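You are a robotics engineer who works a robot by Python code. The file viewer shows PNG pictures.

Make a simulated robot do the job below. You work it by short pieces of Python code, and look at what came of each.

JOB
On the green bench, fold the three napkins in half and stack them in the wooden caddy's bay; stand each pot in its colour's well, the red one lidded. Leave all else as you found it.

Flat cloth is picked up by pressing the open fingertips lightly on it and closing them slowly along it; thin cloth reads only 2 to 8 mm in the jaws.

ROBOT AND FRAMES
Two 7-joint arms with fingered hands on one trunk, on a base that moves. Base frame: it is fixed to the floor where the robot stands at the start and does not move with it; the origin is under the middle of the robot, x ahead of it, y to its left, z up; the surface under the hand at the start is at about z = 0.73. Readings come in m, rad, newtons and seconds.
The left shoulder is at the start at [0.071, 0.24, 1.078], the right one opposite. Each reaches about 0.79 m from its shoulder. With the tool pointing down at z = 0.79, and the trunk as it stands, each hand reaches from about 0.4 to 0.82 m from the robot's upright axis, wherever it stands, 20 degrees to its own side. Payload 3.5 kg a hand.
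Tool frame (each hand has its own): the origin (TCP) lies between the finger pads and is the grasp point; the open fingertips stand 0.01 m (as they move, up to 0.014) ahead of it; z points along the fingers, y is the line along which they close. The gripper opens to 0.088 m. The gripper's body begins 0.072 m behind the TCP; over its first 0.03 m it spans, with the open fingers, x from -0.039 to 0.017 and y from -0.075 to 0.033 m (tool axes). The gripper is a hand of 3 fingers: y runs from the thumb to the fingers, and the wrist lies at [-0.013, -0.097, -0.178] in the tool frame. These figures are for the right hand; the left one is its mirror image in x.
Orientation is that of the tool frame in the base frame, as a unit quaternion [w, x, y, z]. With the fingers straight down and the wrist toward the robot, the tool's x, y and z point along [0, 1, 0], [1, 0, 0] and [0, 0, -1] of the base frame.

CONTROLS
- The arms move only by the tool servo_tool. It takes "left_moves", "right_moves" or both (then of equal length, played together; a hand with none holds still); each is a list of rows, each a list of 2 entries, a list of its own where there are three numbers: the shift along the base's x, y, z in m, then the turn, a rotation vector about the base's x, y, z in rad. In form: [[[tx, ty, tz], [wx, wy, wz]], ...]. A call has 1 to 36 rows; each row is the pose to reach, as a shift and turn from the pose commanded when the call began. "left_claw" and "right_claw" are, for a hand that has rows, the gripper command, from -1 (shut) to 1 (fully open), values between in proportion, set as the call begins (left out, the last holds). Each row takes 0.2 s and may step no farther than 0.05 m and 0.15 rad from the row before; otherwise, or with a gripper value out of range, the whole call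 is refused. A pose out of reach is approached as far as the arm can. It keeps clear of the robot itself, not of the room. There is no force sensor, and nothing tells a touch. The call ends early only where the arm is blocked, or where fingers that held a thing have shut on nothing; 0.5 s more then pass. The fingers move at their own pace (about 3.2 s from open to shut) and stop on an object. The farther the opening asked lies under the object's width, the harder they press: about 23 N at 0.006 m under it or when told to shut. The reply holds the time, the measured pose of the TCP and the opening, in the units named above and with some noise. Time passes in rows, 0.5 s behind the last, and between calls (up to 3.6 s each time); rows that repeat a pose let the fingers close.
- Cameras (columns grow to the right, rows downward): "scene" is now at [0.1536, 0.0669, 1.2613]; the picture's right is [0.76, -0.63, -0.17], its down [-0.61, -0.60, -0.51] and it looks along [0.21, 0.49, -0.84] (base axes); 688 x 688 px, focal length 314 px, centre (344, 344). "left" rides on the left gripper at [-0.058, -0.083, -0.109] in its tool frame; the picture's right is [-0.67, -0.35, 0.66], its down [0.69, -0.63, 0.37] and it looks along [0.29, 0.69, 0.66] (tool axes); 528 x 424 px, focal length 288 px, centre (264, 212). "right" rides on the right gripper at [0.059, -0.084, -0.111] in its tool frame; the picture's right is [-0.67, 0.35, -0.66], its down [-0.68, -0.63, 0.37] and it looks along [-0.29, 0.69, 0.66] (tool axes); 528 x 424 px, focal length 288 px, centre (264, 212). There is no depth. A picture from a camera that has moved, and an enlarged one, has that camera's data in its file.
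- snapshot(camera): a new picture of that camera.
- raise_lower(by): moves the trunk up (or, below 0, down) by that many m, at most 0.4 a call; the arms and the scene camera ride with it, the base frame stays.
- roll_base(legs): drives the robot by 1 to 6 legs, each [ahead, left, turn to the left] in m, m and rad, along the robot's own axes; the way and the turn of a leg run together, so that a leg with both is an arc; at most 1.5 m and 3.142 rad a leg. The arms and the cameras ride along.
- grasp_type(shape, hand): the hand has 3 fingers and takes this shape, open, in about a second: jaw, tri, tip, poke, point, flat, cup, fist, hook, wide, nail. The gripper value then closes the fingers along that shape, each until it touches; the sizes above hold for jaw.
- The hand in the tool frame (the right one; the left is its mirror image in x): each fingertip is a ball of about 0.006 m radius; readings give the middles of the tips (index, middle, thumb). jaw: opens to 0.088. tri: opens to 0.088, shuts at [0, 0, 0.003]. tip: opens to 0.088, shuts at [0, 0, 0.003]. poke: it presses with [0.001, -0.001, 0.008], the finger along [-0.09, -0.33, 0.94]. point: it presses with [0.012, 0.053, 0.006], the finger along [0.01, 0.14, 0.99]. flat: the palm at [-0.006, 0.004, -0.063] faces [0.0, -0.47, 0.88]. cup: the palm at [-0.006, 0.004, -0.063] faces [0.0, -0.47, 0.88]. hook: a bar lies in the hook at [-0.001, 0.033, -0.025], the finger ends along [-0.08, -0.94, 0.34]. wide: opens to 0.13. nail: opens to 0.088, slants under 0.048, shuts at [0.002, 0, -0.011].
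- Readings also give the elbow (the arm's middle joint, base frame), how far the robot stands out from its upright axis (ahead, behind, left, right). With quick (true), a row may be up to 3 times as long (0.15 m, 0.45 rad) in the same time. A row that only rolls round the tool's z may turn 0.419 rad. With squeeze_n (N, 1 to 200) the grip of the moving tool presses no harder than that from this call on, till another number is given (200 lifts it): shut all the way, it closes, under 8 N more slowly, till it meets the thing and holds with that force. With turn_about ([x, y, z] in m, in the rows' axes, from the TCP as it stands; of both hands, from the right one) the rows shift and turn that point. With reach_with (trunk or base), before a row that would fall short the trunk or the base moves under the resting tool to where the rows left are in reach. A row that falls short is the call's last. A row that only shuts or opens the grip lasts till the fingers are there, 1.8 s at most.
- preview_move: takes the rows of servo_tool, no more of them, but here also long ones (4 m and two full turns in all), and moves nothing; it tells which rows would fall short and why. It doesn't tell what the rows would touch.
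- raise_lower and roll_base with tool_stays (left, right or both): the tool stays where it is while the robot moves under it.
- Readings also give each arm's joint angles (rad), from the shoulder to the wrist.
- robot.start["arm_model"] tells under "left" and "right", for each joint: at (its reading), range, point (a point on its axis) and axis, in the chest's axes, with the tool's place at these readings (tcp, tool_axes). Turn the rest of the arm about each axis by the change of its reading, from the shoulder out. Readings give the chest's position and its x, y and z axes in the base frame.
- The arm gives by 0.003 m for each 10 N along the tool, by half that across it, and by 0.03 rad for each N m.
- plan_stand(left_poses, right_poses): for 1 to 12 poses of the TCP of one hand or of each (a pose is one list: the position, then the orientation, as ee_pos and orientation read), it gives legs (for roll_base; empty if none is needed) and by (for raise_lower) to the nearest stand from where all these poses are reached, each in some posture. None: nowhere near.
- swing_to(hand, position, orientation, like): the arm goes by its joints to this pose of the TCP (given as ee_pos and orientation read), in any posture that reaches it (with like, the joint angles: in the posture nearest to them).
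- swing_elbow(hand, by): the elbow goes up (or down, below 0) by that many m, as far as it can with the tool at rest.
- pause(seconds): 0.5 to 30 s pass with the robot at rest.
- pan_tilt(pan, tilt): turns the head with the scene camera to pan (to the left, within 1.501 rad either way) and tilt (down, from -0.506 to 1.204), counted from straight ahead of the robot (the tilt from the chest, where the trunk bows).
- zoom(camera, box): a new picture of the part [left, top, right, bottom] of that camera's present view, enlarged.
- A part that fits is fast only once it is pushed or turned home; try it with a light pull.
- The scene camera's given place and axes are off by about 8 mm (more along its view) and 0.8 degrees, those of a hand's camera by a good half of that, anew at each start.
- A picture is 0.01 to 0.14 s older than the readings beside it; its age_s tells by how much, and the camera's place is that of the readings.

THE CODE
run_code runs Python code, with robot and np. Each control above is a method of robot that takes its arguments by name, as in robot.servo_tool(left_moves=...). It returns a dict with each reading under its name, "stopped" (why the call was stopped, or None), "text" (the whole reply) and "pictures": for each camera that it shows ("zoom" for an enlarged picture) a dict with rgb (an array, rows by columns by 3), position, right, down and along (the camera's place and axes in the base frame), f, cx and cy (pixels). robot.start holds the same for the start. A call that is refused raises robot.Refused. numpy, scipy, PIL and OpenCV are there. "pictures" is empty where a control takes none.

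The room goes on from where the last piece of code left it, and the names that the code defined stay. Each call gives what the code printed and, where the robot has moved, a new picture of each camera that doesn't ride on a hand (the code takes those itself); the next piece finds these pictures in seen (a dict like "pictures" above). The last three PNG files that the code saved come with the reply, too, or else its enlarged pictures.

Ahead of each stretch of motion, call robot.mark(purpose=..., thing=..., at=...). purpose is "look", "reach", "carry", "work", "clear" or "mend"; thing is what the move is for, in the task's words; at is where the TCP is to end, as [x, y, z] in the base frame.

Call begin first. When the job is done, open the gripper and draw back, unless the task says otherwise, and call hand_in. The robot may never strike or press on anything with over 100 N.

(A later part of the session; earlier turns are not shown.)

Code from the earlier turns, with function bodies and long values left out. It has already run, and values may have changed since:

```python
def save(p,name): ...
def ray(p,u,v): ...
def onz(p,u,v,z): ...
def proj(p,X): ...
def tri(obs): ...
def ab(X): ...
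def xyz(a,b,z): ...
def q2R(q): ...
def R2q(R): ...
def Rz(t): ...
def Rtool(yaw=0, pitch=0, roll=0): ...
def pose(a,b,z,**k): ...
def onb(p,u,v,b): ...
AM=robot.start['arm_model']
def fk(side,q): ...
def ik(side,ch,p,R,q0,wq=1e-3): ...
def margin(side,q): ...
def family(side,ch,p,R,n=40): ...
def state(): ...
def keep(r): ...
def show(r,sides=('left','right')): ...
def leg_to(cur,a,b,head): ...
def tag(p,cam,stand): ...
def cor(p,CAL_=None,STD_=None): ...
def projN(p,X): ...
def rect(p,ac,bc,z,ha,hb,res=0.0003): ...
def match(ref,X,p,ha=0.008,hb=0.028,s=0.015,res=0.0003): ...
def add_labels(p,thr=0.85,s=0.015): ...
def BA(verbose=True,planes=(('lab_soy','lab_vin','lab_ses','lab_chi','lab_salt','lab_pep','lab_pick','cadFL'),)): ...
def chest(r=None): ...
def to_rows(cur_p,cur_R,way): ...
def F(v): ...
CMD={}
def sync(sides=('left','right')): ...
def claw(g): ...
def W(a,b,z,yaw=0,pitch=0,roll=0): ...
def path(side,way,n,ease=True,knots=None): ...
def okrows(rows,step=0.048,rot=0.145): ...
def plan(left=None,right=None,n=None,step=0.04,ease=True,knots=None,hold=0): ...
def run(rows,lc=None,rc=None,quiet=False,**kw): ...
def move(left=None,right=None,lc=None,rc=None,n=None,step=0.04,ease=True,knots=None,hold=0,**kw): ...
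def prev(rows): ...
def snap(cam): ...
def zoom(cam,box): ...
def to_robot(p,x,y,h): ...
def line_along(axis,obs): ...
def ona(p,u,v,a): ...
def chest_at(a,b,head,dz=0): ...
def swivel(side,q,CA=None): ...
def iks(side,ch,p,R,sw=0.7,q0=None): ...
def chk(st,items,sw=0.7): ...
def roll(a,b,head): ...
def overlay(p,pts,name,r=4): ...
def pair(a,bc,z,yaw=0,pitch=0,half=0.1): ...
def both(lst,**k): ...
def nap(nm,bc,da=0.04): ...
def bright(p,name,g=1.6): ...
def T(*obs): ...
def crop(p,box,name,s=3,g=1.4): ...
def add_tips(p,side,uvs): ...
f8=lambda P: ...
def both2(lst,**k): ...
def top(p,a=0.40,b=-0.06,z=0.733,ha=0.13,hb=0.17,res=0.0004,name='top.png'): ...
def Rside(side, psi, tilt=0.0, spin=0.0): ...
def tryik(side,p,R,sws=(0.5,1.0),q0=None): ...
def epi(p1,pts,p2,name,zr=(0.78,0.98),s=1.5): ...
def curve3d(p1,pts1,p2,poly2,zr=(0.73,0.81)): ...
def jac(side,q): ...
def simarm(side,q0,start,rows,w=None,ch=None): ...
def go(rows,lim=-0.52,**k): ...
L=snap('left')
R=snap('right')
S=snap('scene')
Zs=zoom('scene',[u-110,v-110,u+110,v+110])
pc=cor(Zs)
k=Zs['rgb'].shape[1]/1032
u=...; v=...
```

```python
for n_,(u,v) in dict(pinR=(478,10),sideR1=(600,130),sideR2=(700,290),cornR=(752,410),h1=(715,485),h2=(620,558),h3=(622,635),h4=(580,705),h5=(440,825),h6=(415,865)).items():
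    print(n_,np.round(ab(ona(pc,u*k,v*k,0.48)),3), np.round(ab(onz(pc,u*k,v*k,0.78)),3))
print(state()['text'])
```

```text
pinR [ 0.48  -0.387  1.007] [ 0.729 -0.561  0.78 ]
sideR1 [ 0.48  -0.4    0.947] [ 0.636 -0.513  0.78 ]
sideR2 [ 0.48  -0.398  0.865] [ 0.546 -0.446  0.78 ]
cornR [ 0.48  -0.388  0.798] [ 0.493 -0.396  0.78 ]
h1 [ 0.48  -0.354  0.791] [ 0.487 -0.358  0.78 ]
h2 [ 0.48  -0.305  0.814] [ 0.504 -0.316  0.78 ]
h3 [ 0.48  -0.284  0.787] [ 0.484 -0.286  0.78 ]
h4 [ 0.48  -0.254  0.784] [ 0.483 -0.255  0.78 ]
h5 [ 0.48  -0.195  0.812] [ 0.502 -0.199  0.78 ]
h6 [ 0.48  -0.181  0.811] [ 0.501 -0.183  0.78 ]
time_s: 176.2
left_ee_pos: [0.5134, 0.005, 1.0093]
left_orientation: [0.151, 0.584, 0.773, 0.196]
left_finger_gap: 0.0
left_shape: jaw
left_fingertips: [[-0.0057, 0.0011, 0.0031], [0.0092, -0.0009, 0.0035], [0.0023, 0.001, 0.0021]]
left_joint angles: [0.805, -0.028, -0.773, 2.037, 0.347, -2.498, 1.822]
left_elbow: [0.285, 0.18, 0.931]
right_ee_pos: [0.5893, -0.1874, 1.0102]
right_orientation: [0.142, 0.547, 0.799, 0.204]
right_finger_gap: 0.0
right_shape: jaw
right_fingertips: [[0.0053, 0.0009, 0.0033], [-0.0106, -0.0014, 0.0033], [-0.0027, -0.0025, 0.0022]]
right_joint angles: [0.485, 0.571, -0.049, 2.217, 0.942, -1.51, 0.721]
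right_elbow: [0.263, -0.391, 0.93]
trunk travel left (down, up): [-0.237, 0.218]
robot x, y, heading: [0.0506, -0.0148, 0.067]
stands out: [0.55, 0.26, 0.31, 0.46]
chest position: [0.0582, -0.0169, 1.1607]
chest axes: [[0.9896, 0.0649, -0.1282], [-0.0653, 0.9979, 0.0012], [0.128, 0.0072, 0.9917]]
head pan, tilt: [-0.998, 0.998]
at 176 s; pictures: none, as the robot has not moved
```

```python
bc=-0.338;hf=0.105
traj=[(0.50,bc,0.975,0.5,hf,-0.1,0),(0.57,bc,0.96,0.5,hf,-0.1,0),(0.655,bc,0.925,0.55,hf,-0.1,0),(0.682,bc,0.865,0.55,hf,-0.1,0),(0.64,bc,0.825,0.55,hf,-0.1,0),(0.578,bc,0.778,0.5,hf,-0.1,0)]
rg={s:np.array(AM[s]['range']) for s in AM}
print(rg)
def simtraj(rows,dz=0,sides=('left','right'),every=3):
    C,CA=chest();ch=(C+[0,0,dz],CA)
    for s in sides:
        st=(CMD[s][0]+[0,0,dz],CMD[s][1])
        rw=[[list(np.array(x[0])-[0,0,dz]),x[1]] for x in rows[s]]
        o=simarm(s,state()[s+'_joint angles'],st,rw,ch=ch)
        for i,(q,e) in enumerate(o):
            if i%every==0 or i==len(o)-1: print(s,i,np.round(ab(CMD[s][0]+rows[s][i][0]),3),np.round(q,2),np.round(e,3),'m',round(np.minimum(q-rg[s][:,0],rg[s][:,1]-q).min(),2))
rows=both2(traj,n=20)
for dz in (0,-0.04,-0.07):
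    print('dz',dz);simtraj(rows,dz)
prev(rows)
```

```text
{'left': array([[-1.1519,  2.9671],
       [-0.4014,  2.5656],
       [-2.5656,  2.5656],
       [ 0.0349,  2.5133],
       [-2.8623,  2.8623],
       [-2.8623,  2.8623],
       [-3.002 ,  3.002 ]]), 'right': array([[-1.1519,  2.9671],
       [-0.4014,  2.5656],
       [-2.5656,  2.5656],
       [ 0.0349,  2.5133],
       [-2.8623,  2.8623],
       [-2.8623,  2.8623],
       [-3.002 ,  3.002 ]])}
dz 0
left 0 [ 0.48  -0.195  1.002] [ 0.82 -0.04 -0.79  1.98  0.34 -2.47  1.84] [0.331 0.056 0.934] m 0.36
left 3 [ 0.498 -0.232  0.976] [ 0.9  -0.03 -0.84  1.78  0.32 -2.32  1.91] [0.346 0.047 0.95 ] m 0.37
left 6 [ 0.567 -0.233  0.961] [ 1.02  0.1  -0.84  1.62  0.36 -2.08  1.88] [0.386 0.066 0.978] m 0.51
left 9 [ 0.646 -0.233  0.932] [ 1.13  0.2  -0.94  1.34  0.29 -1.72  1.88] [0.414 0.076 1.01 ] m 0.61
left 12 [ 0.682 -0.233  0.864] [ 1.16  0.17 -1.06  1.03  0.17 -1.42  1.94] [0.41  0.062 1.012] m 0.57
left 15 [ 0.629 -0.233  0.816] [ 1.03  0.13 -1.11  1.11  0.09 -1.52  2.05] [0.386 0.068 0.977] m 0.53
left 18 [ 0.588 -0.233  0.784] [ 0.94  0.09 -1.13  1.16  0.07 -1.59  2.1 ] [0.366 0.071 0.955] m 0.49
left 19 [ 0.578 -0.233  0.778] [ 0.92  0.08 -1.14  1.16  0.07 -1.6   2.1 ] [0.362 0.071 0.951] m 0.48
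right 0 [ 0.48  -0.403  1.002] [ 0.46  0.59 -0.03  2.18  0.97 -1.46  0.67] [ 0.092 -0.466  0.93 ] m 0.33
right 3 [ 0.498 -0.442  0.976] [ 0.44  0.61  0.    2.02  0.98 -1.28  0.49] [ 0.085 -0.47   0.931] m 0.49
right 6 [ 0.567 -0.443  0.961] [ 0.61  0.53 -0.07  1.75  0.89 -1.16  0.38] [ 0.139 -0.455  0.941] m 0.76
right 9 [ 0.646 -0.443  0.932] [ 0.78  0.44 -0.14  1.36  0.8  -0.86  0.18] [ 0.191 -0.433  0.959] m 0.84
right 12 [ 0.682 -0.443  0.864] [ 0.87  0.38 -0.23  0.99  0.84 -0.53 -0.08] [ 0.218 -0.415  0.971] m 0.78
right 15 [ 0.629 -0.443  0.816] [ 0.66  0.4  -0.22  1.17  0.8  -0.51 -0.07] [ 0.165 -0.419  0.931] m 0.8
right 18 [ 0.588 -0.443  0.784] [ 0.53  0.41 -0.21  1.29  0.78 -0.52 -0.06] [ 0.128 -0.42   0.912] m 0.82
right 19 [ 0.578 -0.443  0.778] [ 0.5   0.42 -0.21  1.31  0.78 -0.53 -0.05] [ 0.12  -0.42   0.908] m 0.82
dz -0.04
left 0 [ 0.48  -0.195  1.002] [ 0.88 -0.11 -0.7   2.    0.37 -2.56  1.78] [0.329 0.031 0.907] m 0.29
left 3 [ 0.498 -0.232  0.976] [ 0.95 -0.08 -0.76  1.81  0.35 -2.41  1.85] [0.345 0.029 0.921] m 0.32
left 6 [ 0.567 -0.233  0.961] [ 1.05  0.07 -0.75  1.65  0.4  -2.16  1.83] [0.387 0.053 0.948] m 0.47
left 9 [ 0.646 -0.233  0.932] [ 1.15  0.2  -0.85  1.4   0.34 -1.8   1.81] [0.418 0.072 0.978] m 0.6
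left 12 [ 0.682 -0.233  0.864] [ 1.17  0.19 -0.98  1.14  0.22 -1.51  1.87] [0.416 0.068 0.978] m 0.59
left 15 [ 0.629 -0.233  0.816] [ 1.03  0.15 -1.03  1.24  0.14 -1.61  1.97] [0.392 0.075 0.941] m 0.56
left 18 [ 0.588 -0.233  0.784] [ 0.94  0.12 -1.06  1.29  0.12 -1.68  2.02] [0.372 0.078 0.918] m 0.52
left 19 [ 0.578 -0.233  0.778] [ 0.92  0.11 -1.06  1.3   0.11 -1.7   2.03] [0.367 0.078 0.913] m 0.51
right 0 [ 0.48  -0.403  1.002] [ 0.56  0.63 -0.    2.2   1.07 -1.59  0.76] [ 0.115 -0.479  0.91 ] m 0.31
right 3 [ 0.498 -0.442  0.976] [ 0.52  0.63  0.04  2.05  1.06 -1.42  0.56] [ 0.104 -0.479  0.905] m 0.46
right 6 [ 0.567 -0.443  0.961] [ 0.67  0.55 -0.04  1.78  0.95 -1.29  0.45] [ 0.154 -0.462  0.915] m 0.73
right 9 [ 0.646 -0.443  0.932] [ 0.82  0.45 -0.11  1.42  0.83 -0.98  0.24] [ 0.201 -0.437  0.93 ] m 0.85
right 12 [ 0.682 -0.443  0.864] [ 0.88  0.39 -0.18  1.09  0.81 -0.68  0.02] [ 0.22  -0.419  0.935] m 0.79
right 15 [ 0.629 -0.443  0.816] [ 0.67  0.41 -0.17  1.29  0.78 -0.66  0.03] [ 0.166 -0.422  0.893] m 0.81
right 18 [ 0.588 -0.443  0.784] [ 0.53  0.42 -0.16  1.41  0.77 -0.68  0.05] [ 0.128 -0.423  0.874] m 0.82
right 19 [ 0.578 -0.443  0.778] [ 0.5   0.43 -0.16  1.43  0.77 -0.68  0.05] [ 0.119 -0.423  0.87 ] m 0.83
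dz -0.07
left 0 [ 0.48  -0.195  1.002] [ 0.93 -0.17 -0.63  2.    0.39 -2.62  1.74] [0.328 0.012 0.89 ] m 0.23
left 3 [ 0.498 -0.232  0.976] [ 0.99 -0.13 -0.69  1.82  0.38 -2.47  1.81] [0.345 0.014 0.902] m 0.27
left 6 [ 0.567 -0.233  0.961] [ 1.09  0.04 -0.69  1.67  0.42 -2.22  1.79] [0.388 0.042 0.927] m 0.44
left 9 [ 0.646 -0.233  0.932] [ 1.18  0.19 -0.79  1.43  0.37 -1.85  1.77] [0.42  0.067 0.956] m 0.59
left 12 [ 0.682 -0.233  0.864] [ 1.18  0.2  -0.92  1.2   0.26 -1.57  1.81] [0.42  0.069 0.954] m 0.6
left 15 [ 0.629 -0.233  0.816] [ 1.04  0.16 -0.97  1.31  0.18 -1.67  1.92] [0.396 0.077 0.915] m 0.56
left 18 [ 0.588 -0.233  0.784] [ 0.95  0.12 -1.    1.37  0.15 -1.75  1.96] [0.375 0.079 0.89 ] m 0.53
left 19 [ 0.578 -0.233  0.778] [ 0.93  0.12 -1.    1.38  0.15 -1.77  1.97] [0.37  0.079 0.885] m 0.52
right 0 [ 0.48  -0.403  1.002] [ 0.64  0.66  0.02  2.2   1.16 -1.69  0.84] [ 0.132 -0.489  0.898] m 0.31
right 3 [ 0.498 -0.442  0.976] [ 0.59  0.65  0.06  2.06  1.13 -1.52  0.62] [ 0.12  -0.486  0.889] m 0.45
right 6 [ 0.567 -0.443  0.961] [ 0.73  0.56 -0.02  1.8   1.   -1.38  0.49] [ 0.166 -0.466  0.897] m 0.71
right 9 [ 0.646 -0.443  0.932] [ 0.86  0.46 -0.09  1.44  0.86 -1.07  0.28] [ 0.209 -0.44   0.911] m 0.87
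right 12 [ 0.682 -0.443  0.864] [ 0.9   0.4  -0.15  1.15  0.81 -0.78  0.08] [ 0.223 -0.422  0.911] m 0.8
right 15 [ 0.629 -0.443  0.816] [ 0.68  0.41 -0.14  1.36  0.78 -0.76  0.1 ] [ 0.169 -0.425  0.867] m 0.82
right 18 [ 0.588 -0.443  0.784] [ 0.54  0.43 -0.14  1.49  0.77 -0.78  0.11] [ 0.131 -0.427  0.847] m 0.83
right 19 [ 0.578 -0.443  0.778] [ 0.52  0.44 -0.13  1.51  0.77 -0.79  0.12] [ 0.122 -0.427  0.843] m 0.84
every row is in reach
left fingertips at the last pose, as now bent (base frame): [[0.627, -0.01, 0.776], [0.621, 0.004, 0.775], [0.624, -0.002, 0.777]]
right fingertips at the last pose, as now bent (base frame): [[0.7, -0.195, 0.776], [0.704, -0.21, 0.774], [0.7, -0.203, 0.775]]
at 176 s; pictures: scene
```

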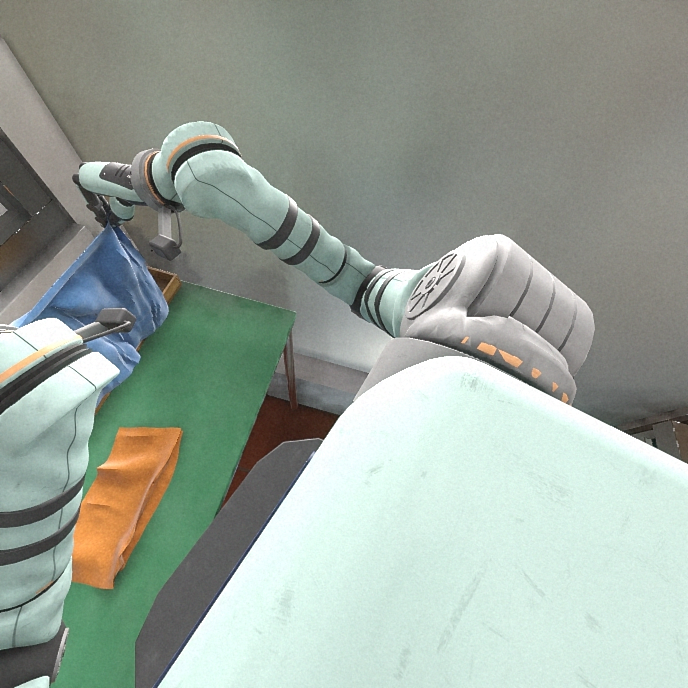

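```python
robot.mark(purpose='work',thing='blue napkin',at=F(xyz(0.578,bc,0.778)))
rows=both2([(0.485,bc+0.01,0.975,0.5,hf,-0.1,0),(0.525,bc,0.945,0.5,hf,-0.1,0),(0.61,bc,0.935,0.52,hf,-0.1,0)],n=11)
r=go(rows)
S=snap('scene')
u,v=proj(cor(S),xyz(0.57,bc,0.81))[:2]
Zs=zoom('scene',[max(0,u-100),v-100,max(0,u-100)+200,v+100]);bright(Zs,'z.png',1.3)
L=snap('left'); bright(L,'l.png',1.2)
R=snap('right'); bright(R,'r.png',1.2)
```

```text
right elbow min b -0.469 end q [ 0.68  0.47 -0.11  1.54  0.82 -0.99  0.26]
left rows 11 err mm [-0.8 -2.   0.1] tips [[-0.0057, 0.0011, 0.0031], [0.0092, -0.0009, 0.0035], [0.0023, 0.001, 0.0021]]
right rows 11 err mm [-0.5  0.  -0.7] tips [[0.0053, 0.0009, 0.0033], [-0.0106, -0.0014, 0.0033], [-0.0027, -0.0025, 0.0022]]
left ab [ 0.6092 -0.235   0.9351] yaw,pitch,roll [-0.098  0.522  0.001] gap 0.0 elbow [0.411 0.079 1.001] q [1.101, 0.195, -0.948, 1.471, 0.367, -1.894, 1.943]
right ab [ 0.6095 -0.443   0.9343] yaw,pitch,roll [-0.002  0.519 -0.011] gap 0.0 elbow [ 0.165 -0.438  0.944] q [0.681, 0.468, -0.115, 1.548, 0.805, -0.988, 0.271]
t 178.8 base [ 0.0417 -0.0323] -0.308 chest [ 0.0494 -0.0372  1.1601] [0.9894, 0.0649, -0.13] out [0.69, 0.26, 0.3, 0.42]
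left joints allow a turn about the tool's z of : [2.967, -0.873]
right joints allow a turn about the tool's z of : [2.094, -1.92]
at 179 s; pictures: scene, z.png, l.png, r.png
```

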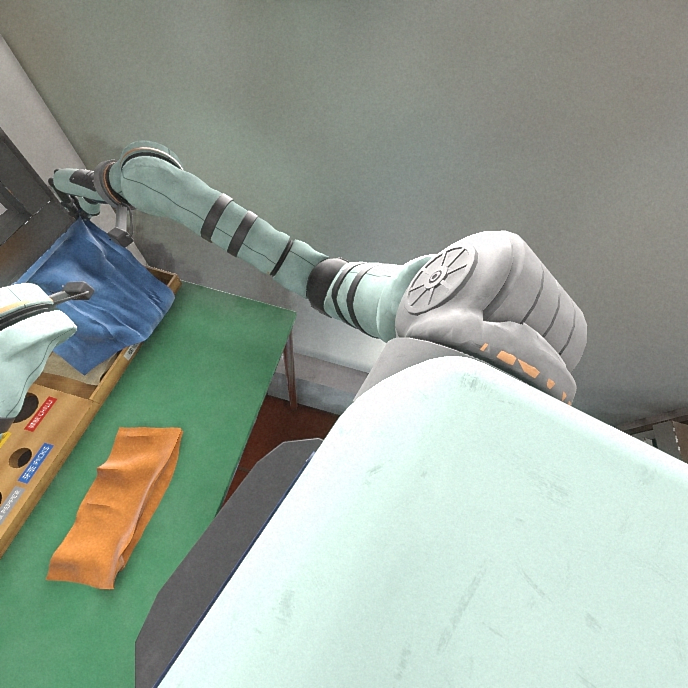

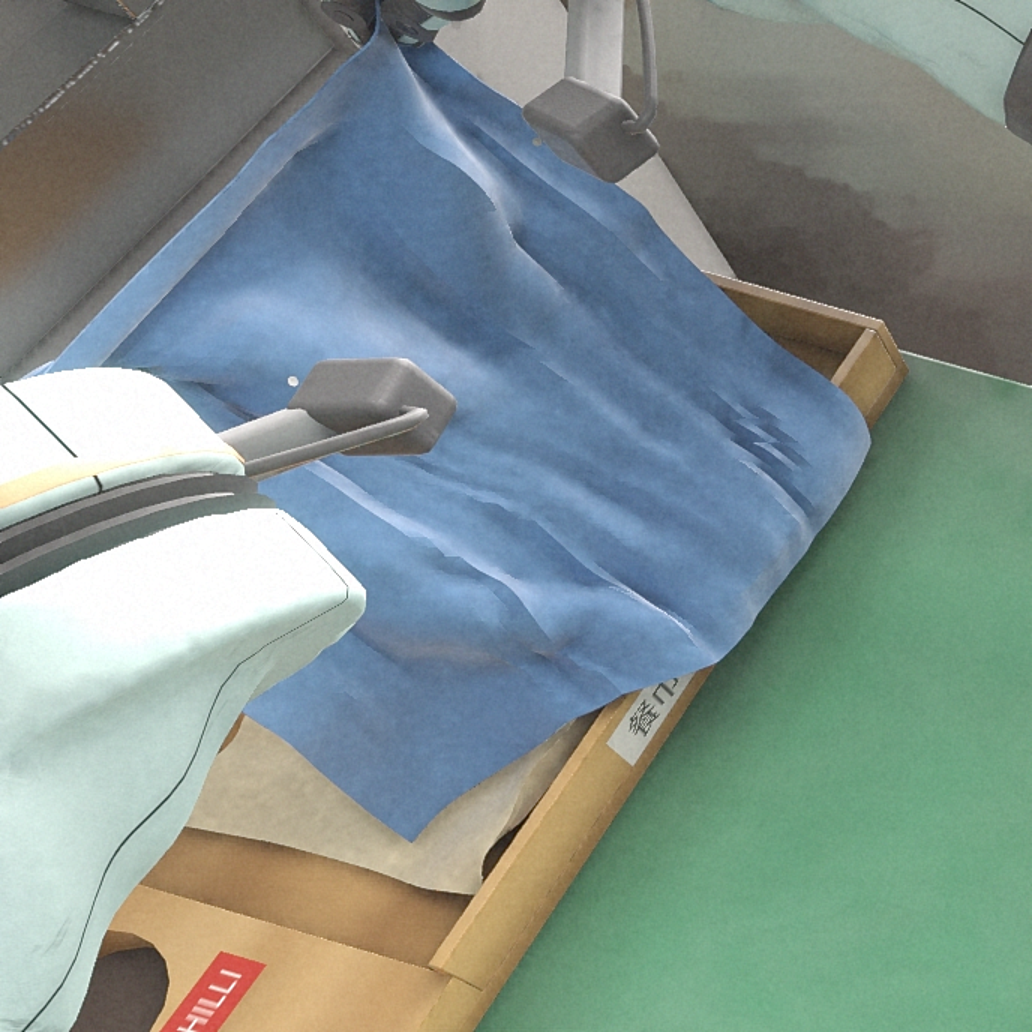

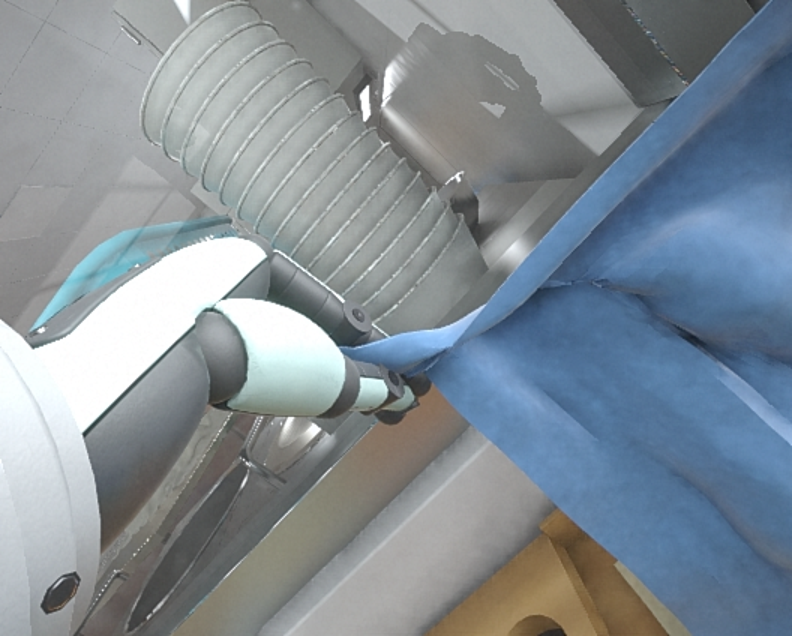

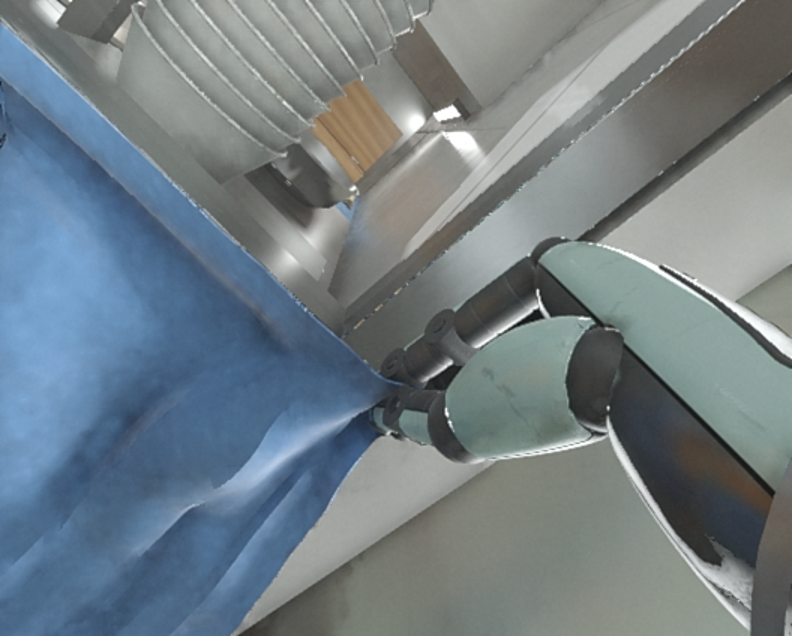

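```python
pc=cor(Zs);k=Zs['rgb'].shape[1]/1032
for n_,(u,v) in dict(cornL=(413,841),hem1=(470,790),hem2=(590,712),hem3=(715,662),hem4=(800,550),cornR=(870,440),sideRwall=(840,388),sideL=(245,715),beigeNL=(478,893),wallIn=(432,965),wallOut=(900,372),wallInR=(868,328)).items():
    print(n_,[np.round(ab(onz(pc,u*k,v*k,z)),3) for z in (0.745,0.76,0.78)])
# pinch geometry from hand cameras
ZL=zoom('left',[200,150,400,310]);bright(ZL,'zl.png',1.3)
ZR=zoom('right',[160,180,340,330]);bright(ZR,'zr.png',1.3)
```

```text
cornL [array([ 0.578, -0.233,  0.745]), array([ 0.567, -0.231,  0.76 ]), array([ 0.551, -0.227,  0.78 ])]
hem1 [array([ 0.572, -0.257,  0.745]), array([ 0.561, -0.253,  0.76 ]), array([ 0.545, -0.249,  0.78 ])]
hem2 [array([ 0.551, -0.298,  0.745]), array([ 0.54 , -0.294,  0.76 ]), array([ 0.526, -0.288,  0.78 ])]
hem3 [array([ 0.521, -0.331,  0.745]), array([ 0.511, -0.326,  0.76 ]), array([ 0.497, -0.319,  0.78 ])]
hem4 [array([ 0.518, -0.387,  0.745]), array([ 0.508, -0.381,  0.76 ]), array([ 0.494, -0.372,  0.78 ])]
cornR [array([ 0.52 , -0.445,  0.745]), array([ 0.51 , -0.437,  0.76 ]), array([ 0.496, -0.426,  0.78 ])]
sideRwall [array([ 0.545, -0.465,  0.745]), array([ 0.534, -0.457,  0.76 ]), array([ 0.519, -0.445,  0.78 ])]
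sideL [array([ 0.664, -0.258,  0.745]), array([ 0.65 , -0.255,  0.76 ]), array([ 0.631, -0.251,  0.78 ])]
beigeNL [array([ 0.546, -0.223,  0.745]), array([ 0.535, -0.22 ,  0.76 ]), array([ 0.52 , -0.217,  0.78 ])]
wallIn [array([ 0.544, -0.195,  0.745]), array([ 0.533, -0.194,  0.76 ]), array([ 0.519, -0.191,  0.78 ])]
wallOut [array([ 0.526, -0.481,  0.745]), array([ 0.516, -0.472,  0.76 ]), array([ 0.502, -0.461,  0.78 ])]
wallInR [array([ 0.55 , -0.498,  0.745]), array([ 0.539, -0.489,  0.76 ]), array([ 0.525, -0.476,  0.78 ])]
at 179 s; pictures: zl.png, zr.png
```

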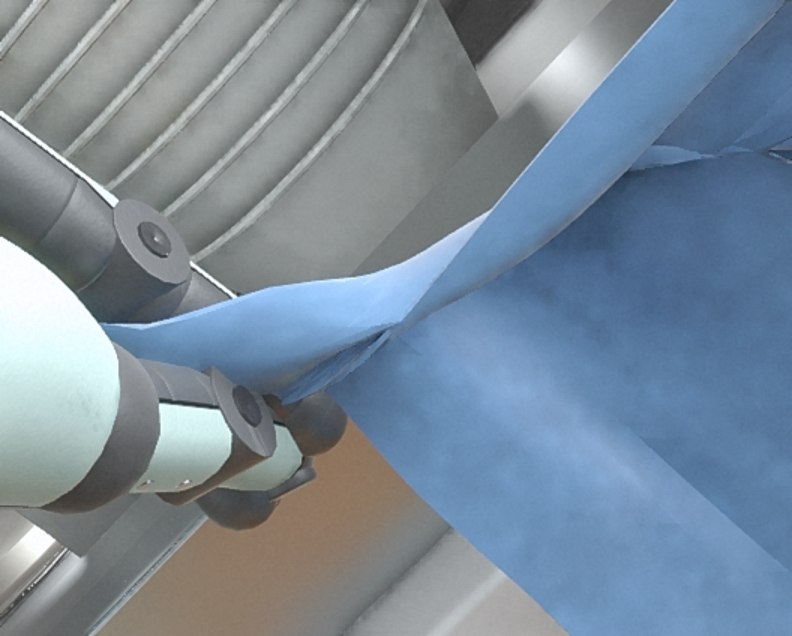

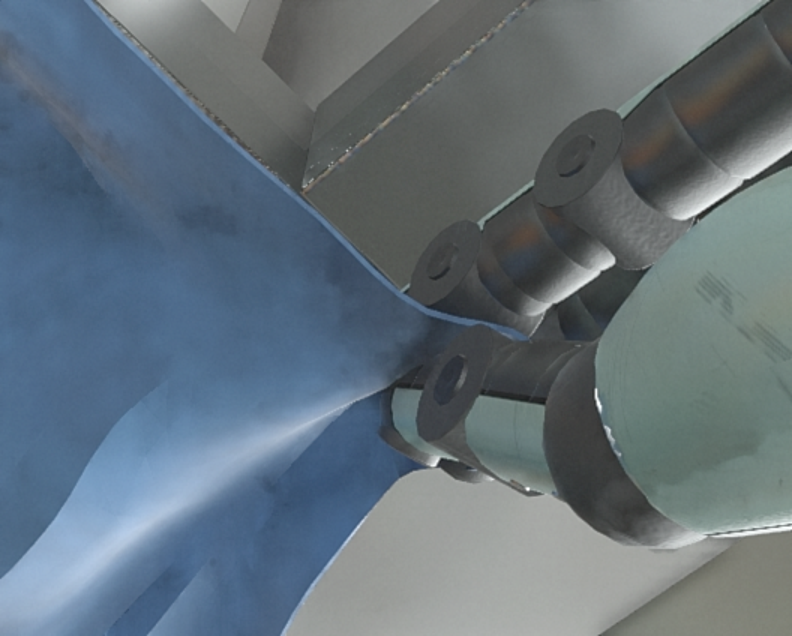

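```python
rows=plan(left=[W(0.658,bc+hf,0.897,-0.1,0.55)],right=[W(0.685,bc-hf+0.001,0.918,0,0.55)],n=6)
r=go(rows,quiet=True)
S=snap('scene')
u,v=proj(cor(S),xyz(0.60,bc,0.80))[:2]
Zs=zoom('scene',[max(0,u-100),v-100,max(0,u-100)+200,v+100]);bright(Zs,'z.png',1.3)
L=snap('left'); bright(L,'l.png',1.2)
R=snap('right'); bright(R,'r.png',1.2)
```

```text
right elbow min b -0.439 end q [ 0.9   0.4  -0.18  1.12  0.8  -0.72  0.07]
left joints allow a turn about the tool's z of : [1.396, -0.873]
right joints allow a turn about the tool's z of : [1.92, -0.873]
at 181 s; pictures: scene, z.png, l.png, r.png
```

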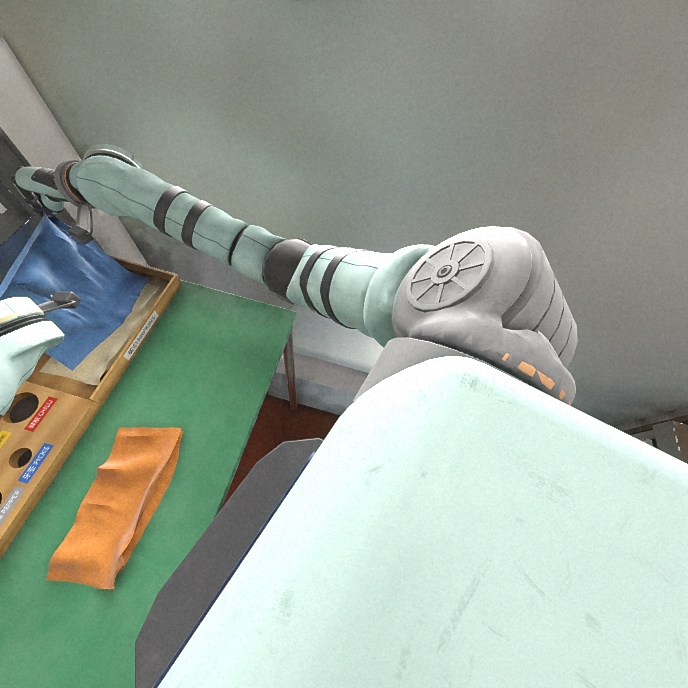

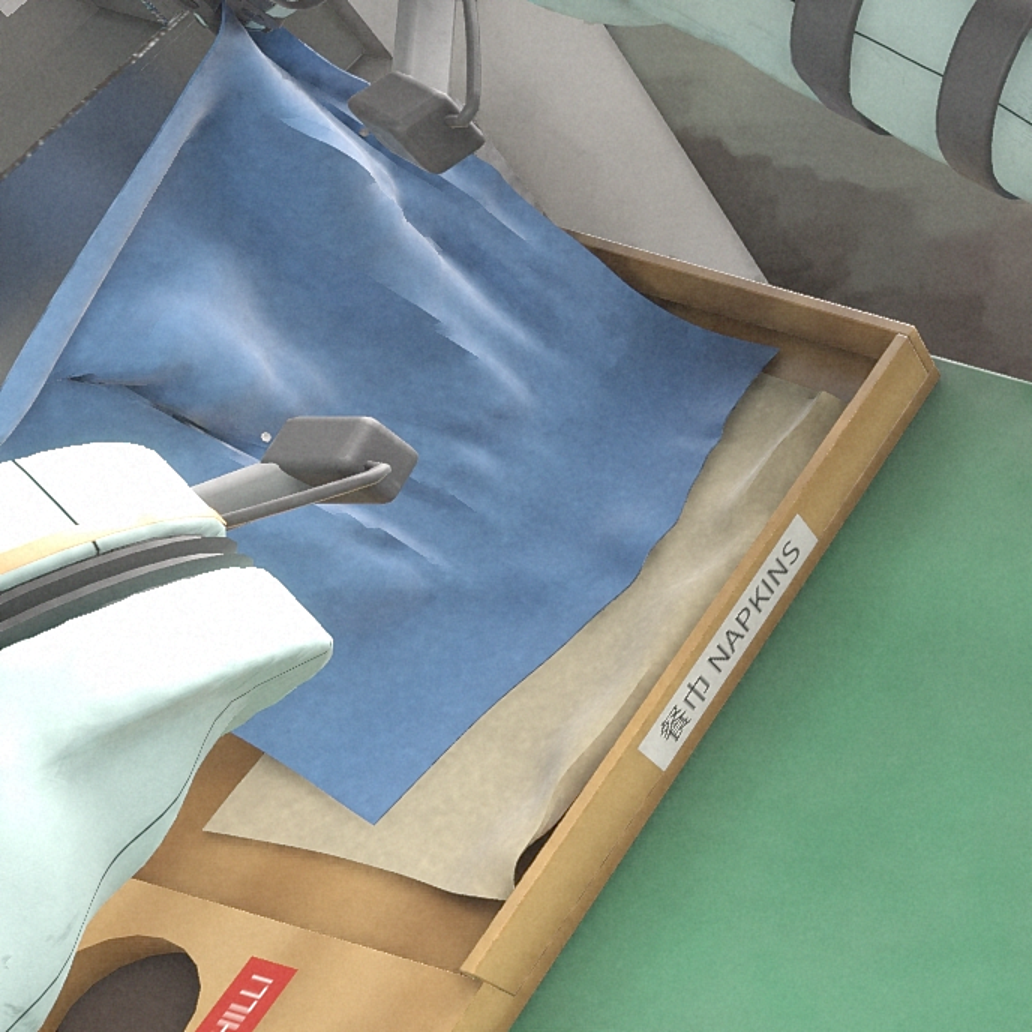

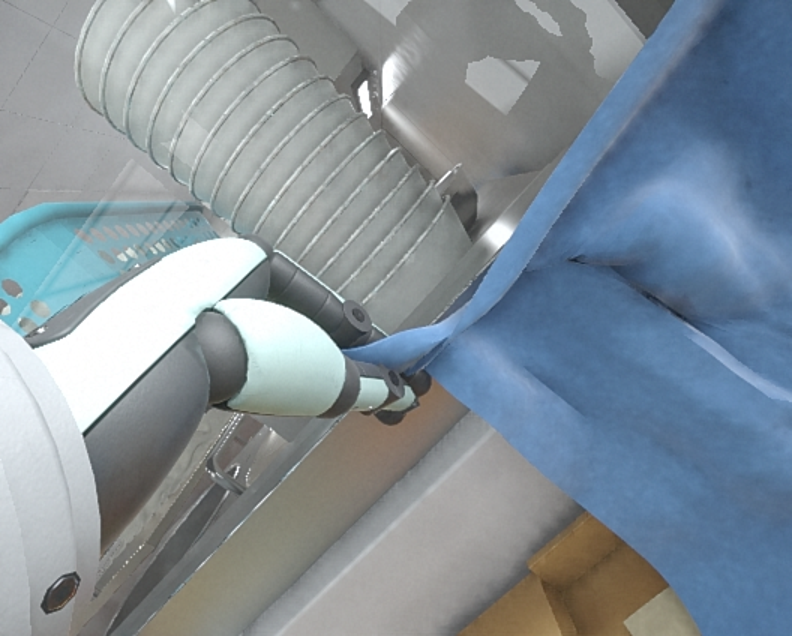

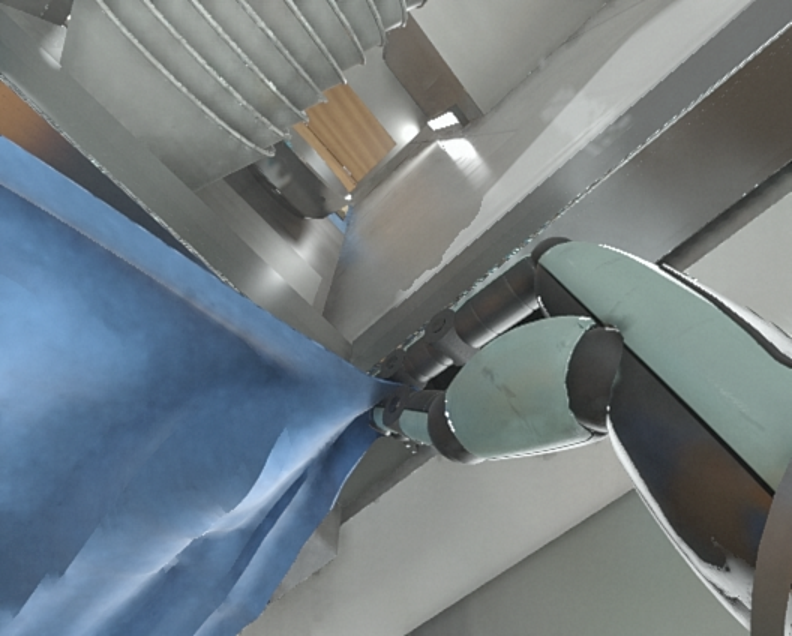

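```python
pc=cor(Zs);k=Zs['rgb'].shape[1]/1032
for n_,(u,v) in dict(cornL=(374,824),hem1=(500,697),hem2=(640,578),hem3=(700,470),cornR=(779,350),sideR=(650,297),sideL=(270,755),wallInR=(900,337)).items():
    print(n_,[np.round(ab(onz(pc,u*k,v*k,z)),3) for z in (0.742,0.75,0.76)])
```

```text
cornL [array([ 0.608, -0.234,  0.742]), array([ 0.602, -0.232,  0.75 ]), array([ 0.594, -0.231,  0.76 ])]
hem1 [array([ 0.599, -0.292,  0.742]), array([ 0.593, -0.29 ,  0.75 ]), array([ 0.585, -0.287,  0.76 ])]
hem2 [array([ 0.582, -0.355,  0.742]), array([ 0.576, -0.352,  0.75 ]), array([ 0.568, -0.348,  0.76 ])]
hem3 [array([ 0.59 , -0.408,  0.742]), array([ 0.583, -0.404,  0.75 ]), array([ 0.575, -0.4  ,  0.76 ])]
cornR [array([ 0.594, -0.474,  0.742]), array([ 0.588, -0.469,  0.75 ]), array([ 0.58 , -0.464,  0.76 ])]
sideR [array([ 0.659, -0.481,  0.742]), array([ 0.652, -0.476,  0.75 ]), array([ 0.642, -0.471,  0.76 ])]
sideL [array([ 0.659, -0.246,  0.742]), array([ 0.652, -0.245,  0.75 ]), array([ 0.643, -0.243,  0.76 ])]
wallInR [array([ 0.551, -0.498,  0.742]), array([ 0.546, -0.493,  0.75 ]), array([ 0.538, -0.487,  0.76 ])]
at 181 s; pictures: none, as the robot has not moved
```

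```python
robot.mark(purpose='mend',thing='blue napkin',at=F(xyz(0.69,bc,0.87)))
Rw=[(0.62,0.967,0.53),(0.56,0.997,0.5),(0.508,0.988,0.5),(0.518,0.95,0.5),(0.60,0.92,0.53),(0.69,0.876,0.58)]
Lw=[(0.615,0.945,0.53),(0.56,0.975,0.5),(0.508,0.966,0.5),(0.515,0.93,0.5),(0.588,0.903,0.53),(0.668,0.862,0.58)]
pts=np.array([[0.685,0.918]]+[w[:2] for w in Rw]);d=np.linalg.norm(np.diff(pts,axis=0),axis=1)
rows=plan(left=[W(a,bc+hf+0.004,z,-0.1,p) for a,z,p in Lw],right=[W(a,bc-hf+0.005,z,0,p) for a,z,p in Rw],knots=np.r_[0,np.cumsum(d)]/d.sum(),n=22)
r=go(rows,quiet=True)
S=snap('scene')
u,v=proj(cor(S),xyz(0.60,bc,0.80))[:2]
Zs=zoom('scene',[max(0,u-100),v-100,max(0,u-100)+200,v+100]);bright(Zs,'z.png',1.3)
L=snap('left'); bright(L,'l.png',1.2)
R=snap('right'); bright(R,'r.png',1.2)
```

```text
right elbow min b -0.47 end q [ 0.88  0.37 -0.22  0.99  0.82 -0.52 -0.07]
left joints allow a turn about the tool's z of : [1.745, -0.873]
right joints allow a turn about the tool's z of : [1.745, 0.0]
at 186 s; pictures: scene, z.png, l.png, r.png
```

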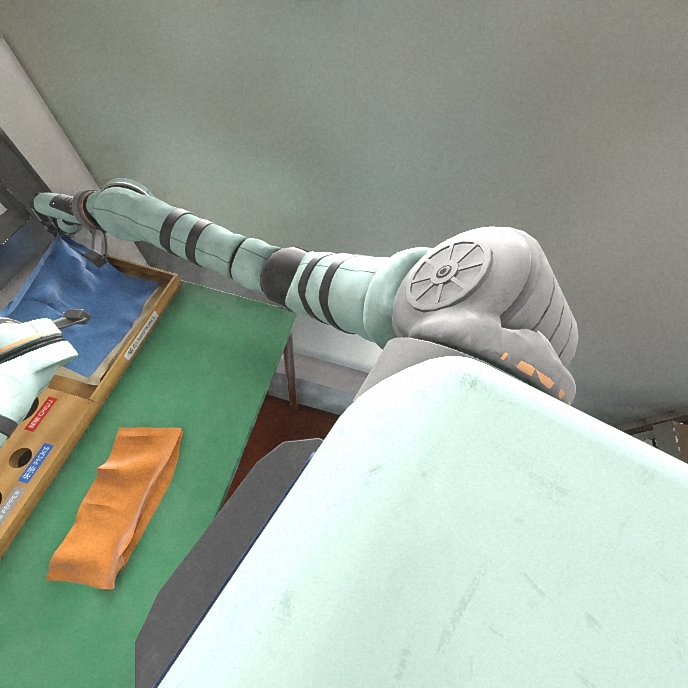

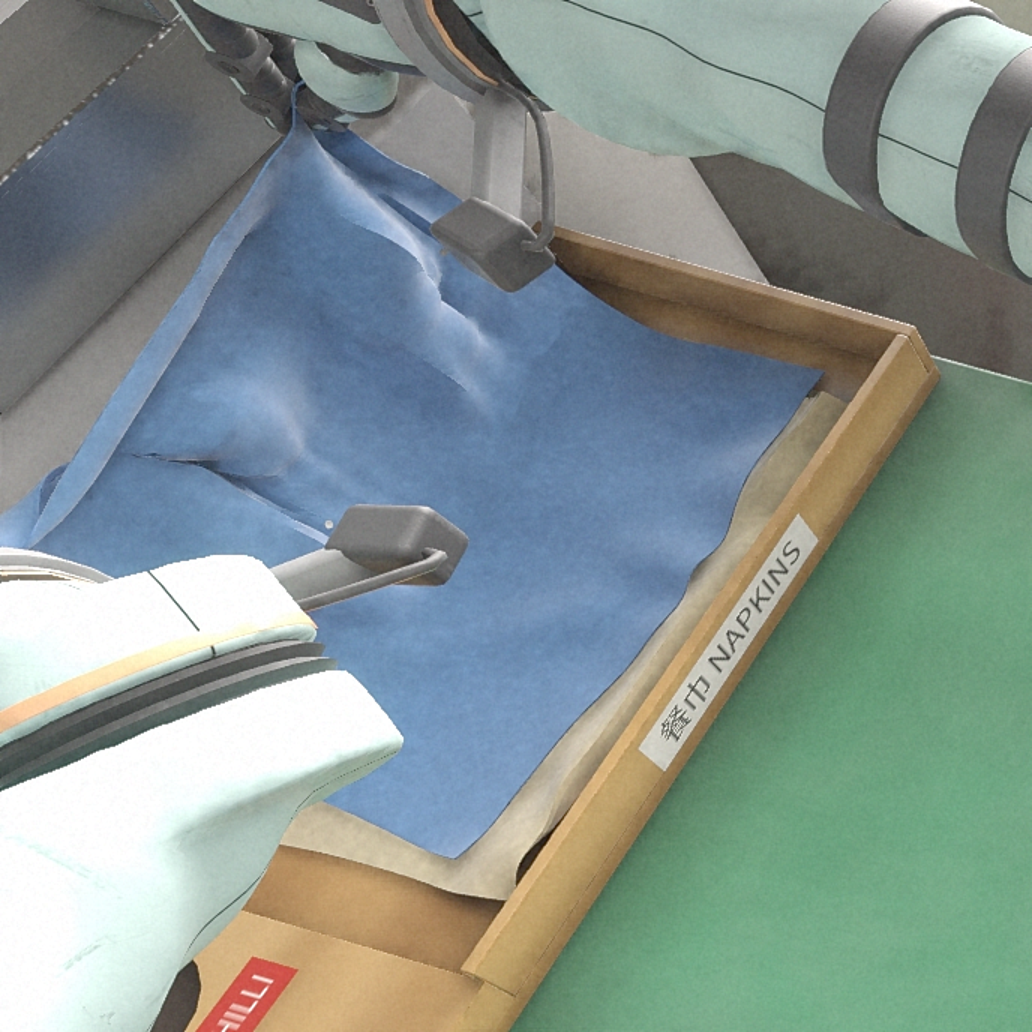

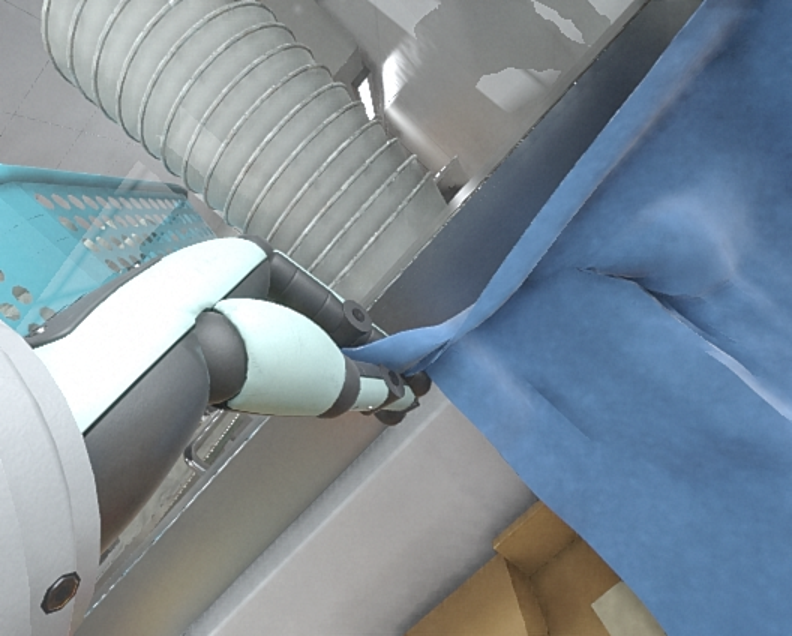

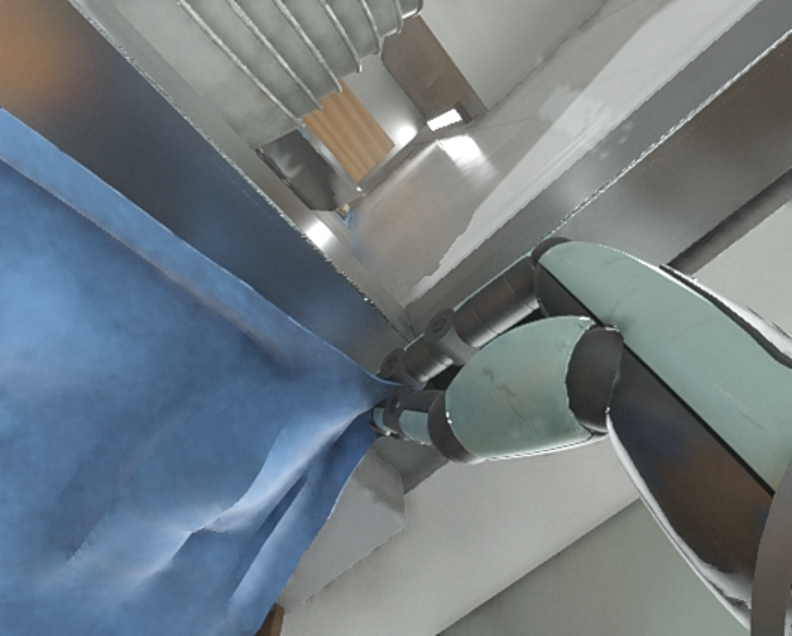

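```python
pc=cor(Zs);k=Zs['rgb'].shape[1]/1032
for n_,(u,v) in dict(cornL=(455,858),hem1=(570,727),hem2=(690,580),hem3=(745,480),cornR=(825,371),sideR=(650,327),sideL=(330,803)).items():
    print(n_,[np.round(ab(onz(pc,u*k,v*k,z)),3) for z in (0.742,0.75,0.76)])
robot.mark(purpose='work',thing='blue napkin',at=F(xyz(0.595,bc,0.78)))
Rw=[(0.683,0.845,0.6),(0.648,0.812,0.6),(0.592,0.784,0.55)]
Lw=[(0.674,0.833,0.6),(0.656,0.803,0.6),(0.618,0.778,0.55)]
pts=np.array([[0.69,0.876]]+[w[:2] for w in Rw]);d=np.linalg.norm(np.diff(pts,axis=0),axis=1)
rows=plan(left=[W(a,bc+hf+0.002,z,-0.1,p) for a,z,p in Lw],right=[W(a,bc-hf+0.002,z,0,p) for a,z,p in Rw],knots=np.r_[0,np.cumsum(d)]/d.sum(),n=10)
r=go(rows,quiet=True)
S=snap('scene')
u,v=proj(cor(S),xyz(0.60,bc,0.78))[:2]
Zs=zoom('scene',[max(0,u-100),v-100,max(0,u-100)+200,v+100]);bright(Zs,'z.png',1.3)
L=snap('left'); bright(L,'l.png',1.2)
R=snap('right'); bright(R,'r.png',1.2)
```

```text
cornL [array([ 0.575, -0.231,  0.742]), array([ 0.569, -0.23 ,  0.75 ]), array([ 0.561, -0.228,  0.76 ])]
hem1 [array([ 0.569, -0.289,  0.742]), array([ 0.563, -0.287,  0.75 ]), array([ 0.555, -0.284,  0.76 ])]
hem2 [array([ 0.564, -0.36 ,  0.742]), array([ 0.558, -0.357,  0.75 ]), array([ 0.551, -0.353,  0.76 ])]
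hem3 [array([ 0.571, -0.41 ,  0.742]), array([ 0.565, -0.406,  0.75 ]), array([ 0.557, -0.401,  0.76 ])]
cornR [array([ 0.571, -0.471,  0.742]), array([ 0.565, -0.466,  0.75 ]), array([ 0.557, -0.46 ,  0.76 ])]
sideR [array([ 0.65 , -0.467,  0.742]), array([ 0.643, -0.462,  0.75 ]), array([ 0.634, -0.457,  0.76 ])]
sideL [array([ 0.628, -0.236,  0.742]), array([ 0.621, -0.235,  0.75 ]), array([ 0.612, -0.233,  0.76 ])]
right elbow min b -0.416 end q [ 0.53  0.4  -0.21  1.27  0.8  -0.46 -0.12]
left joints allow a turn about the tool's z of : [2.443, -0.524]
right joints allow a turn about the tool's z of : [0.698, -0.175]
at 189 s; pictures: scene, z.png, l.png, r.png
```

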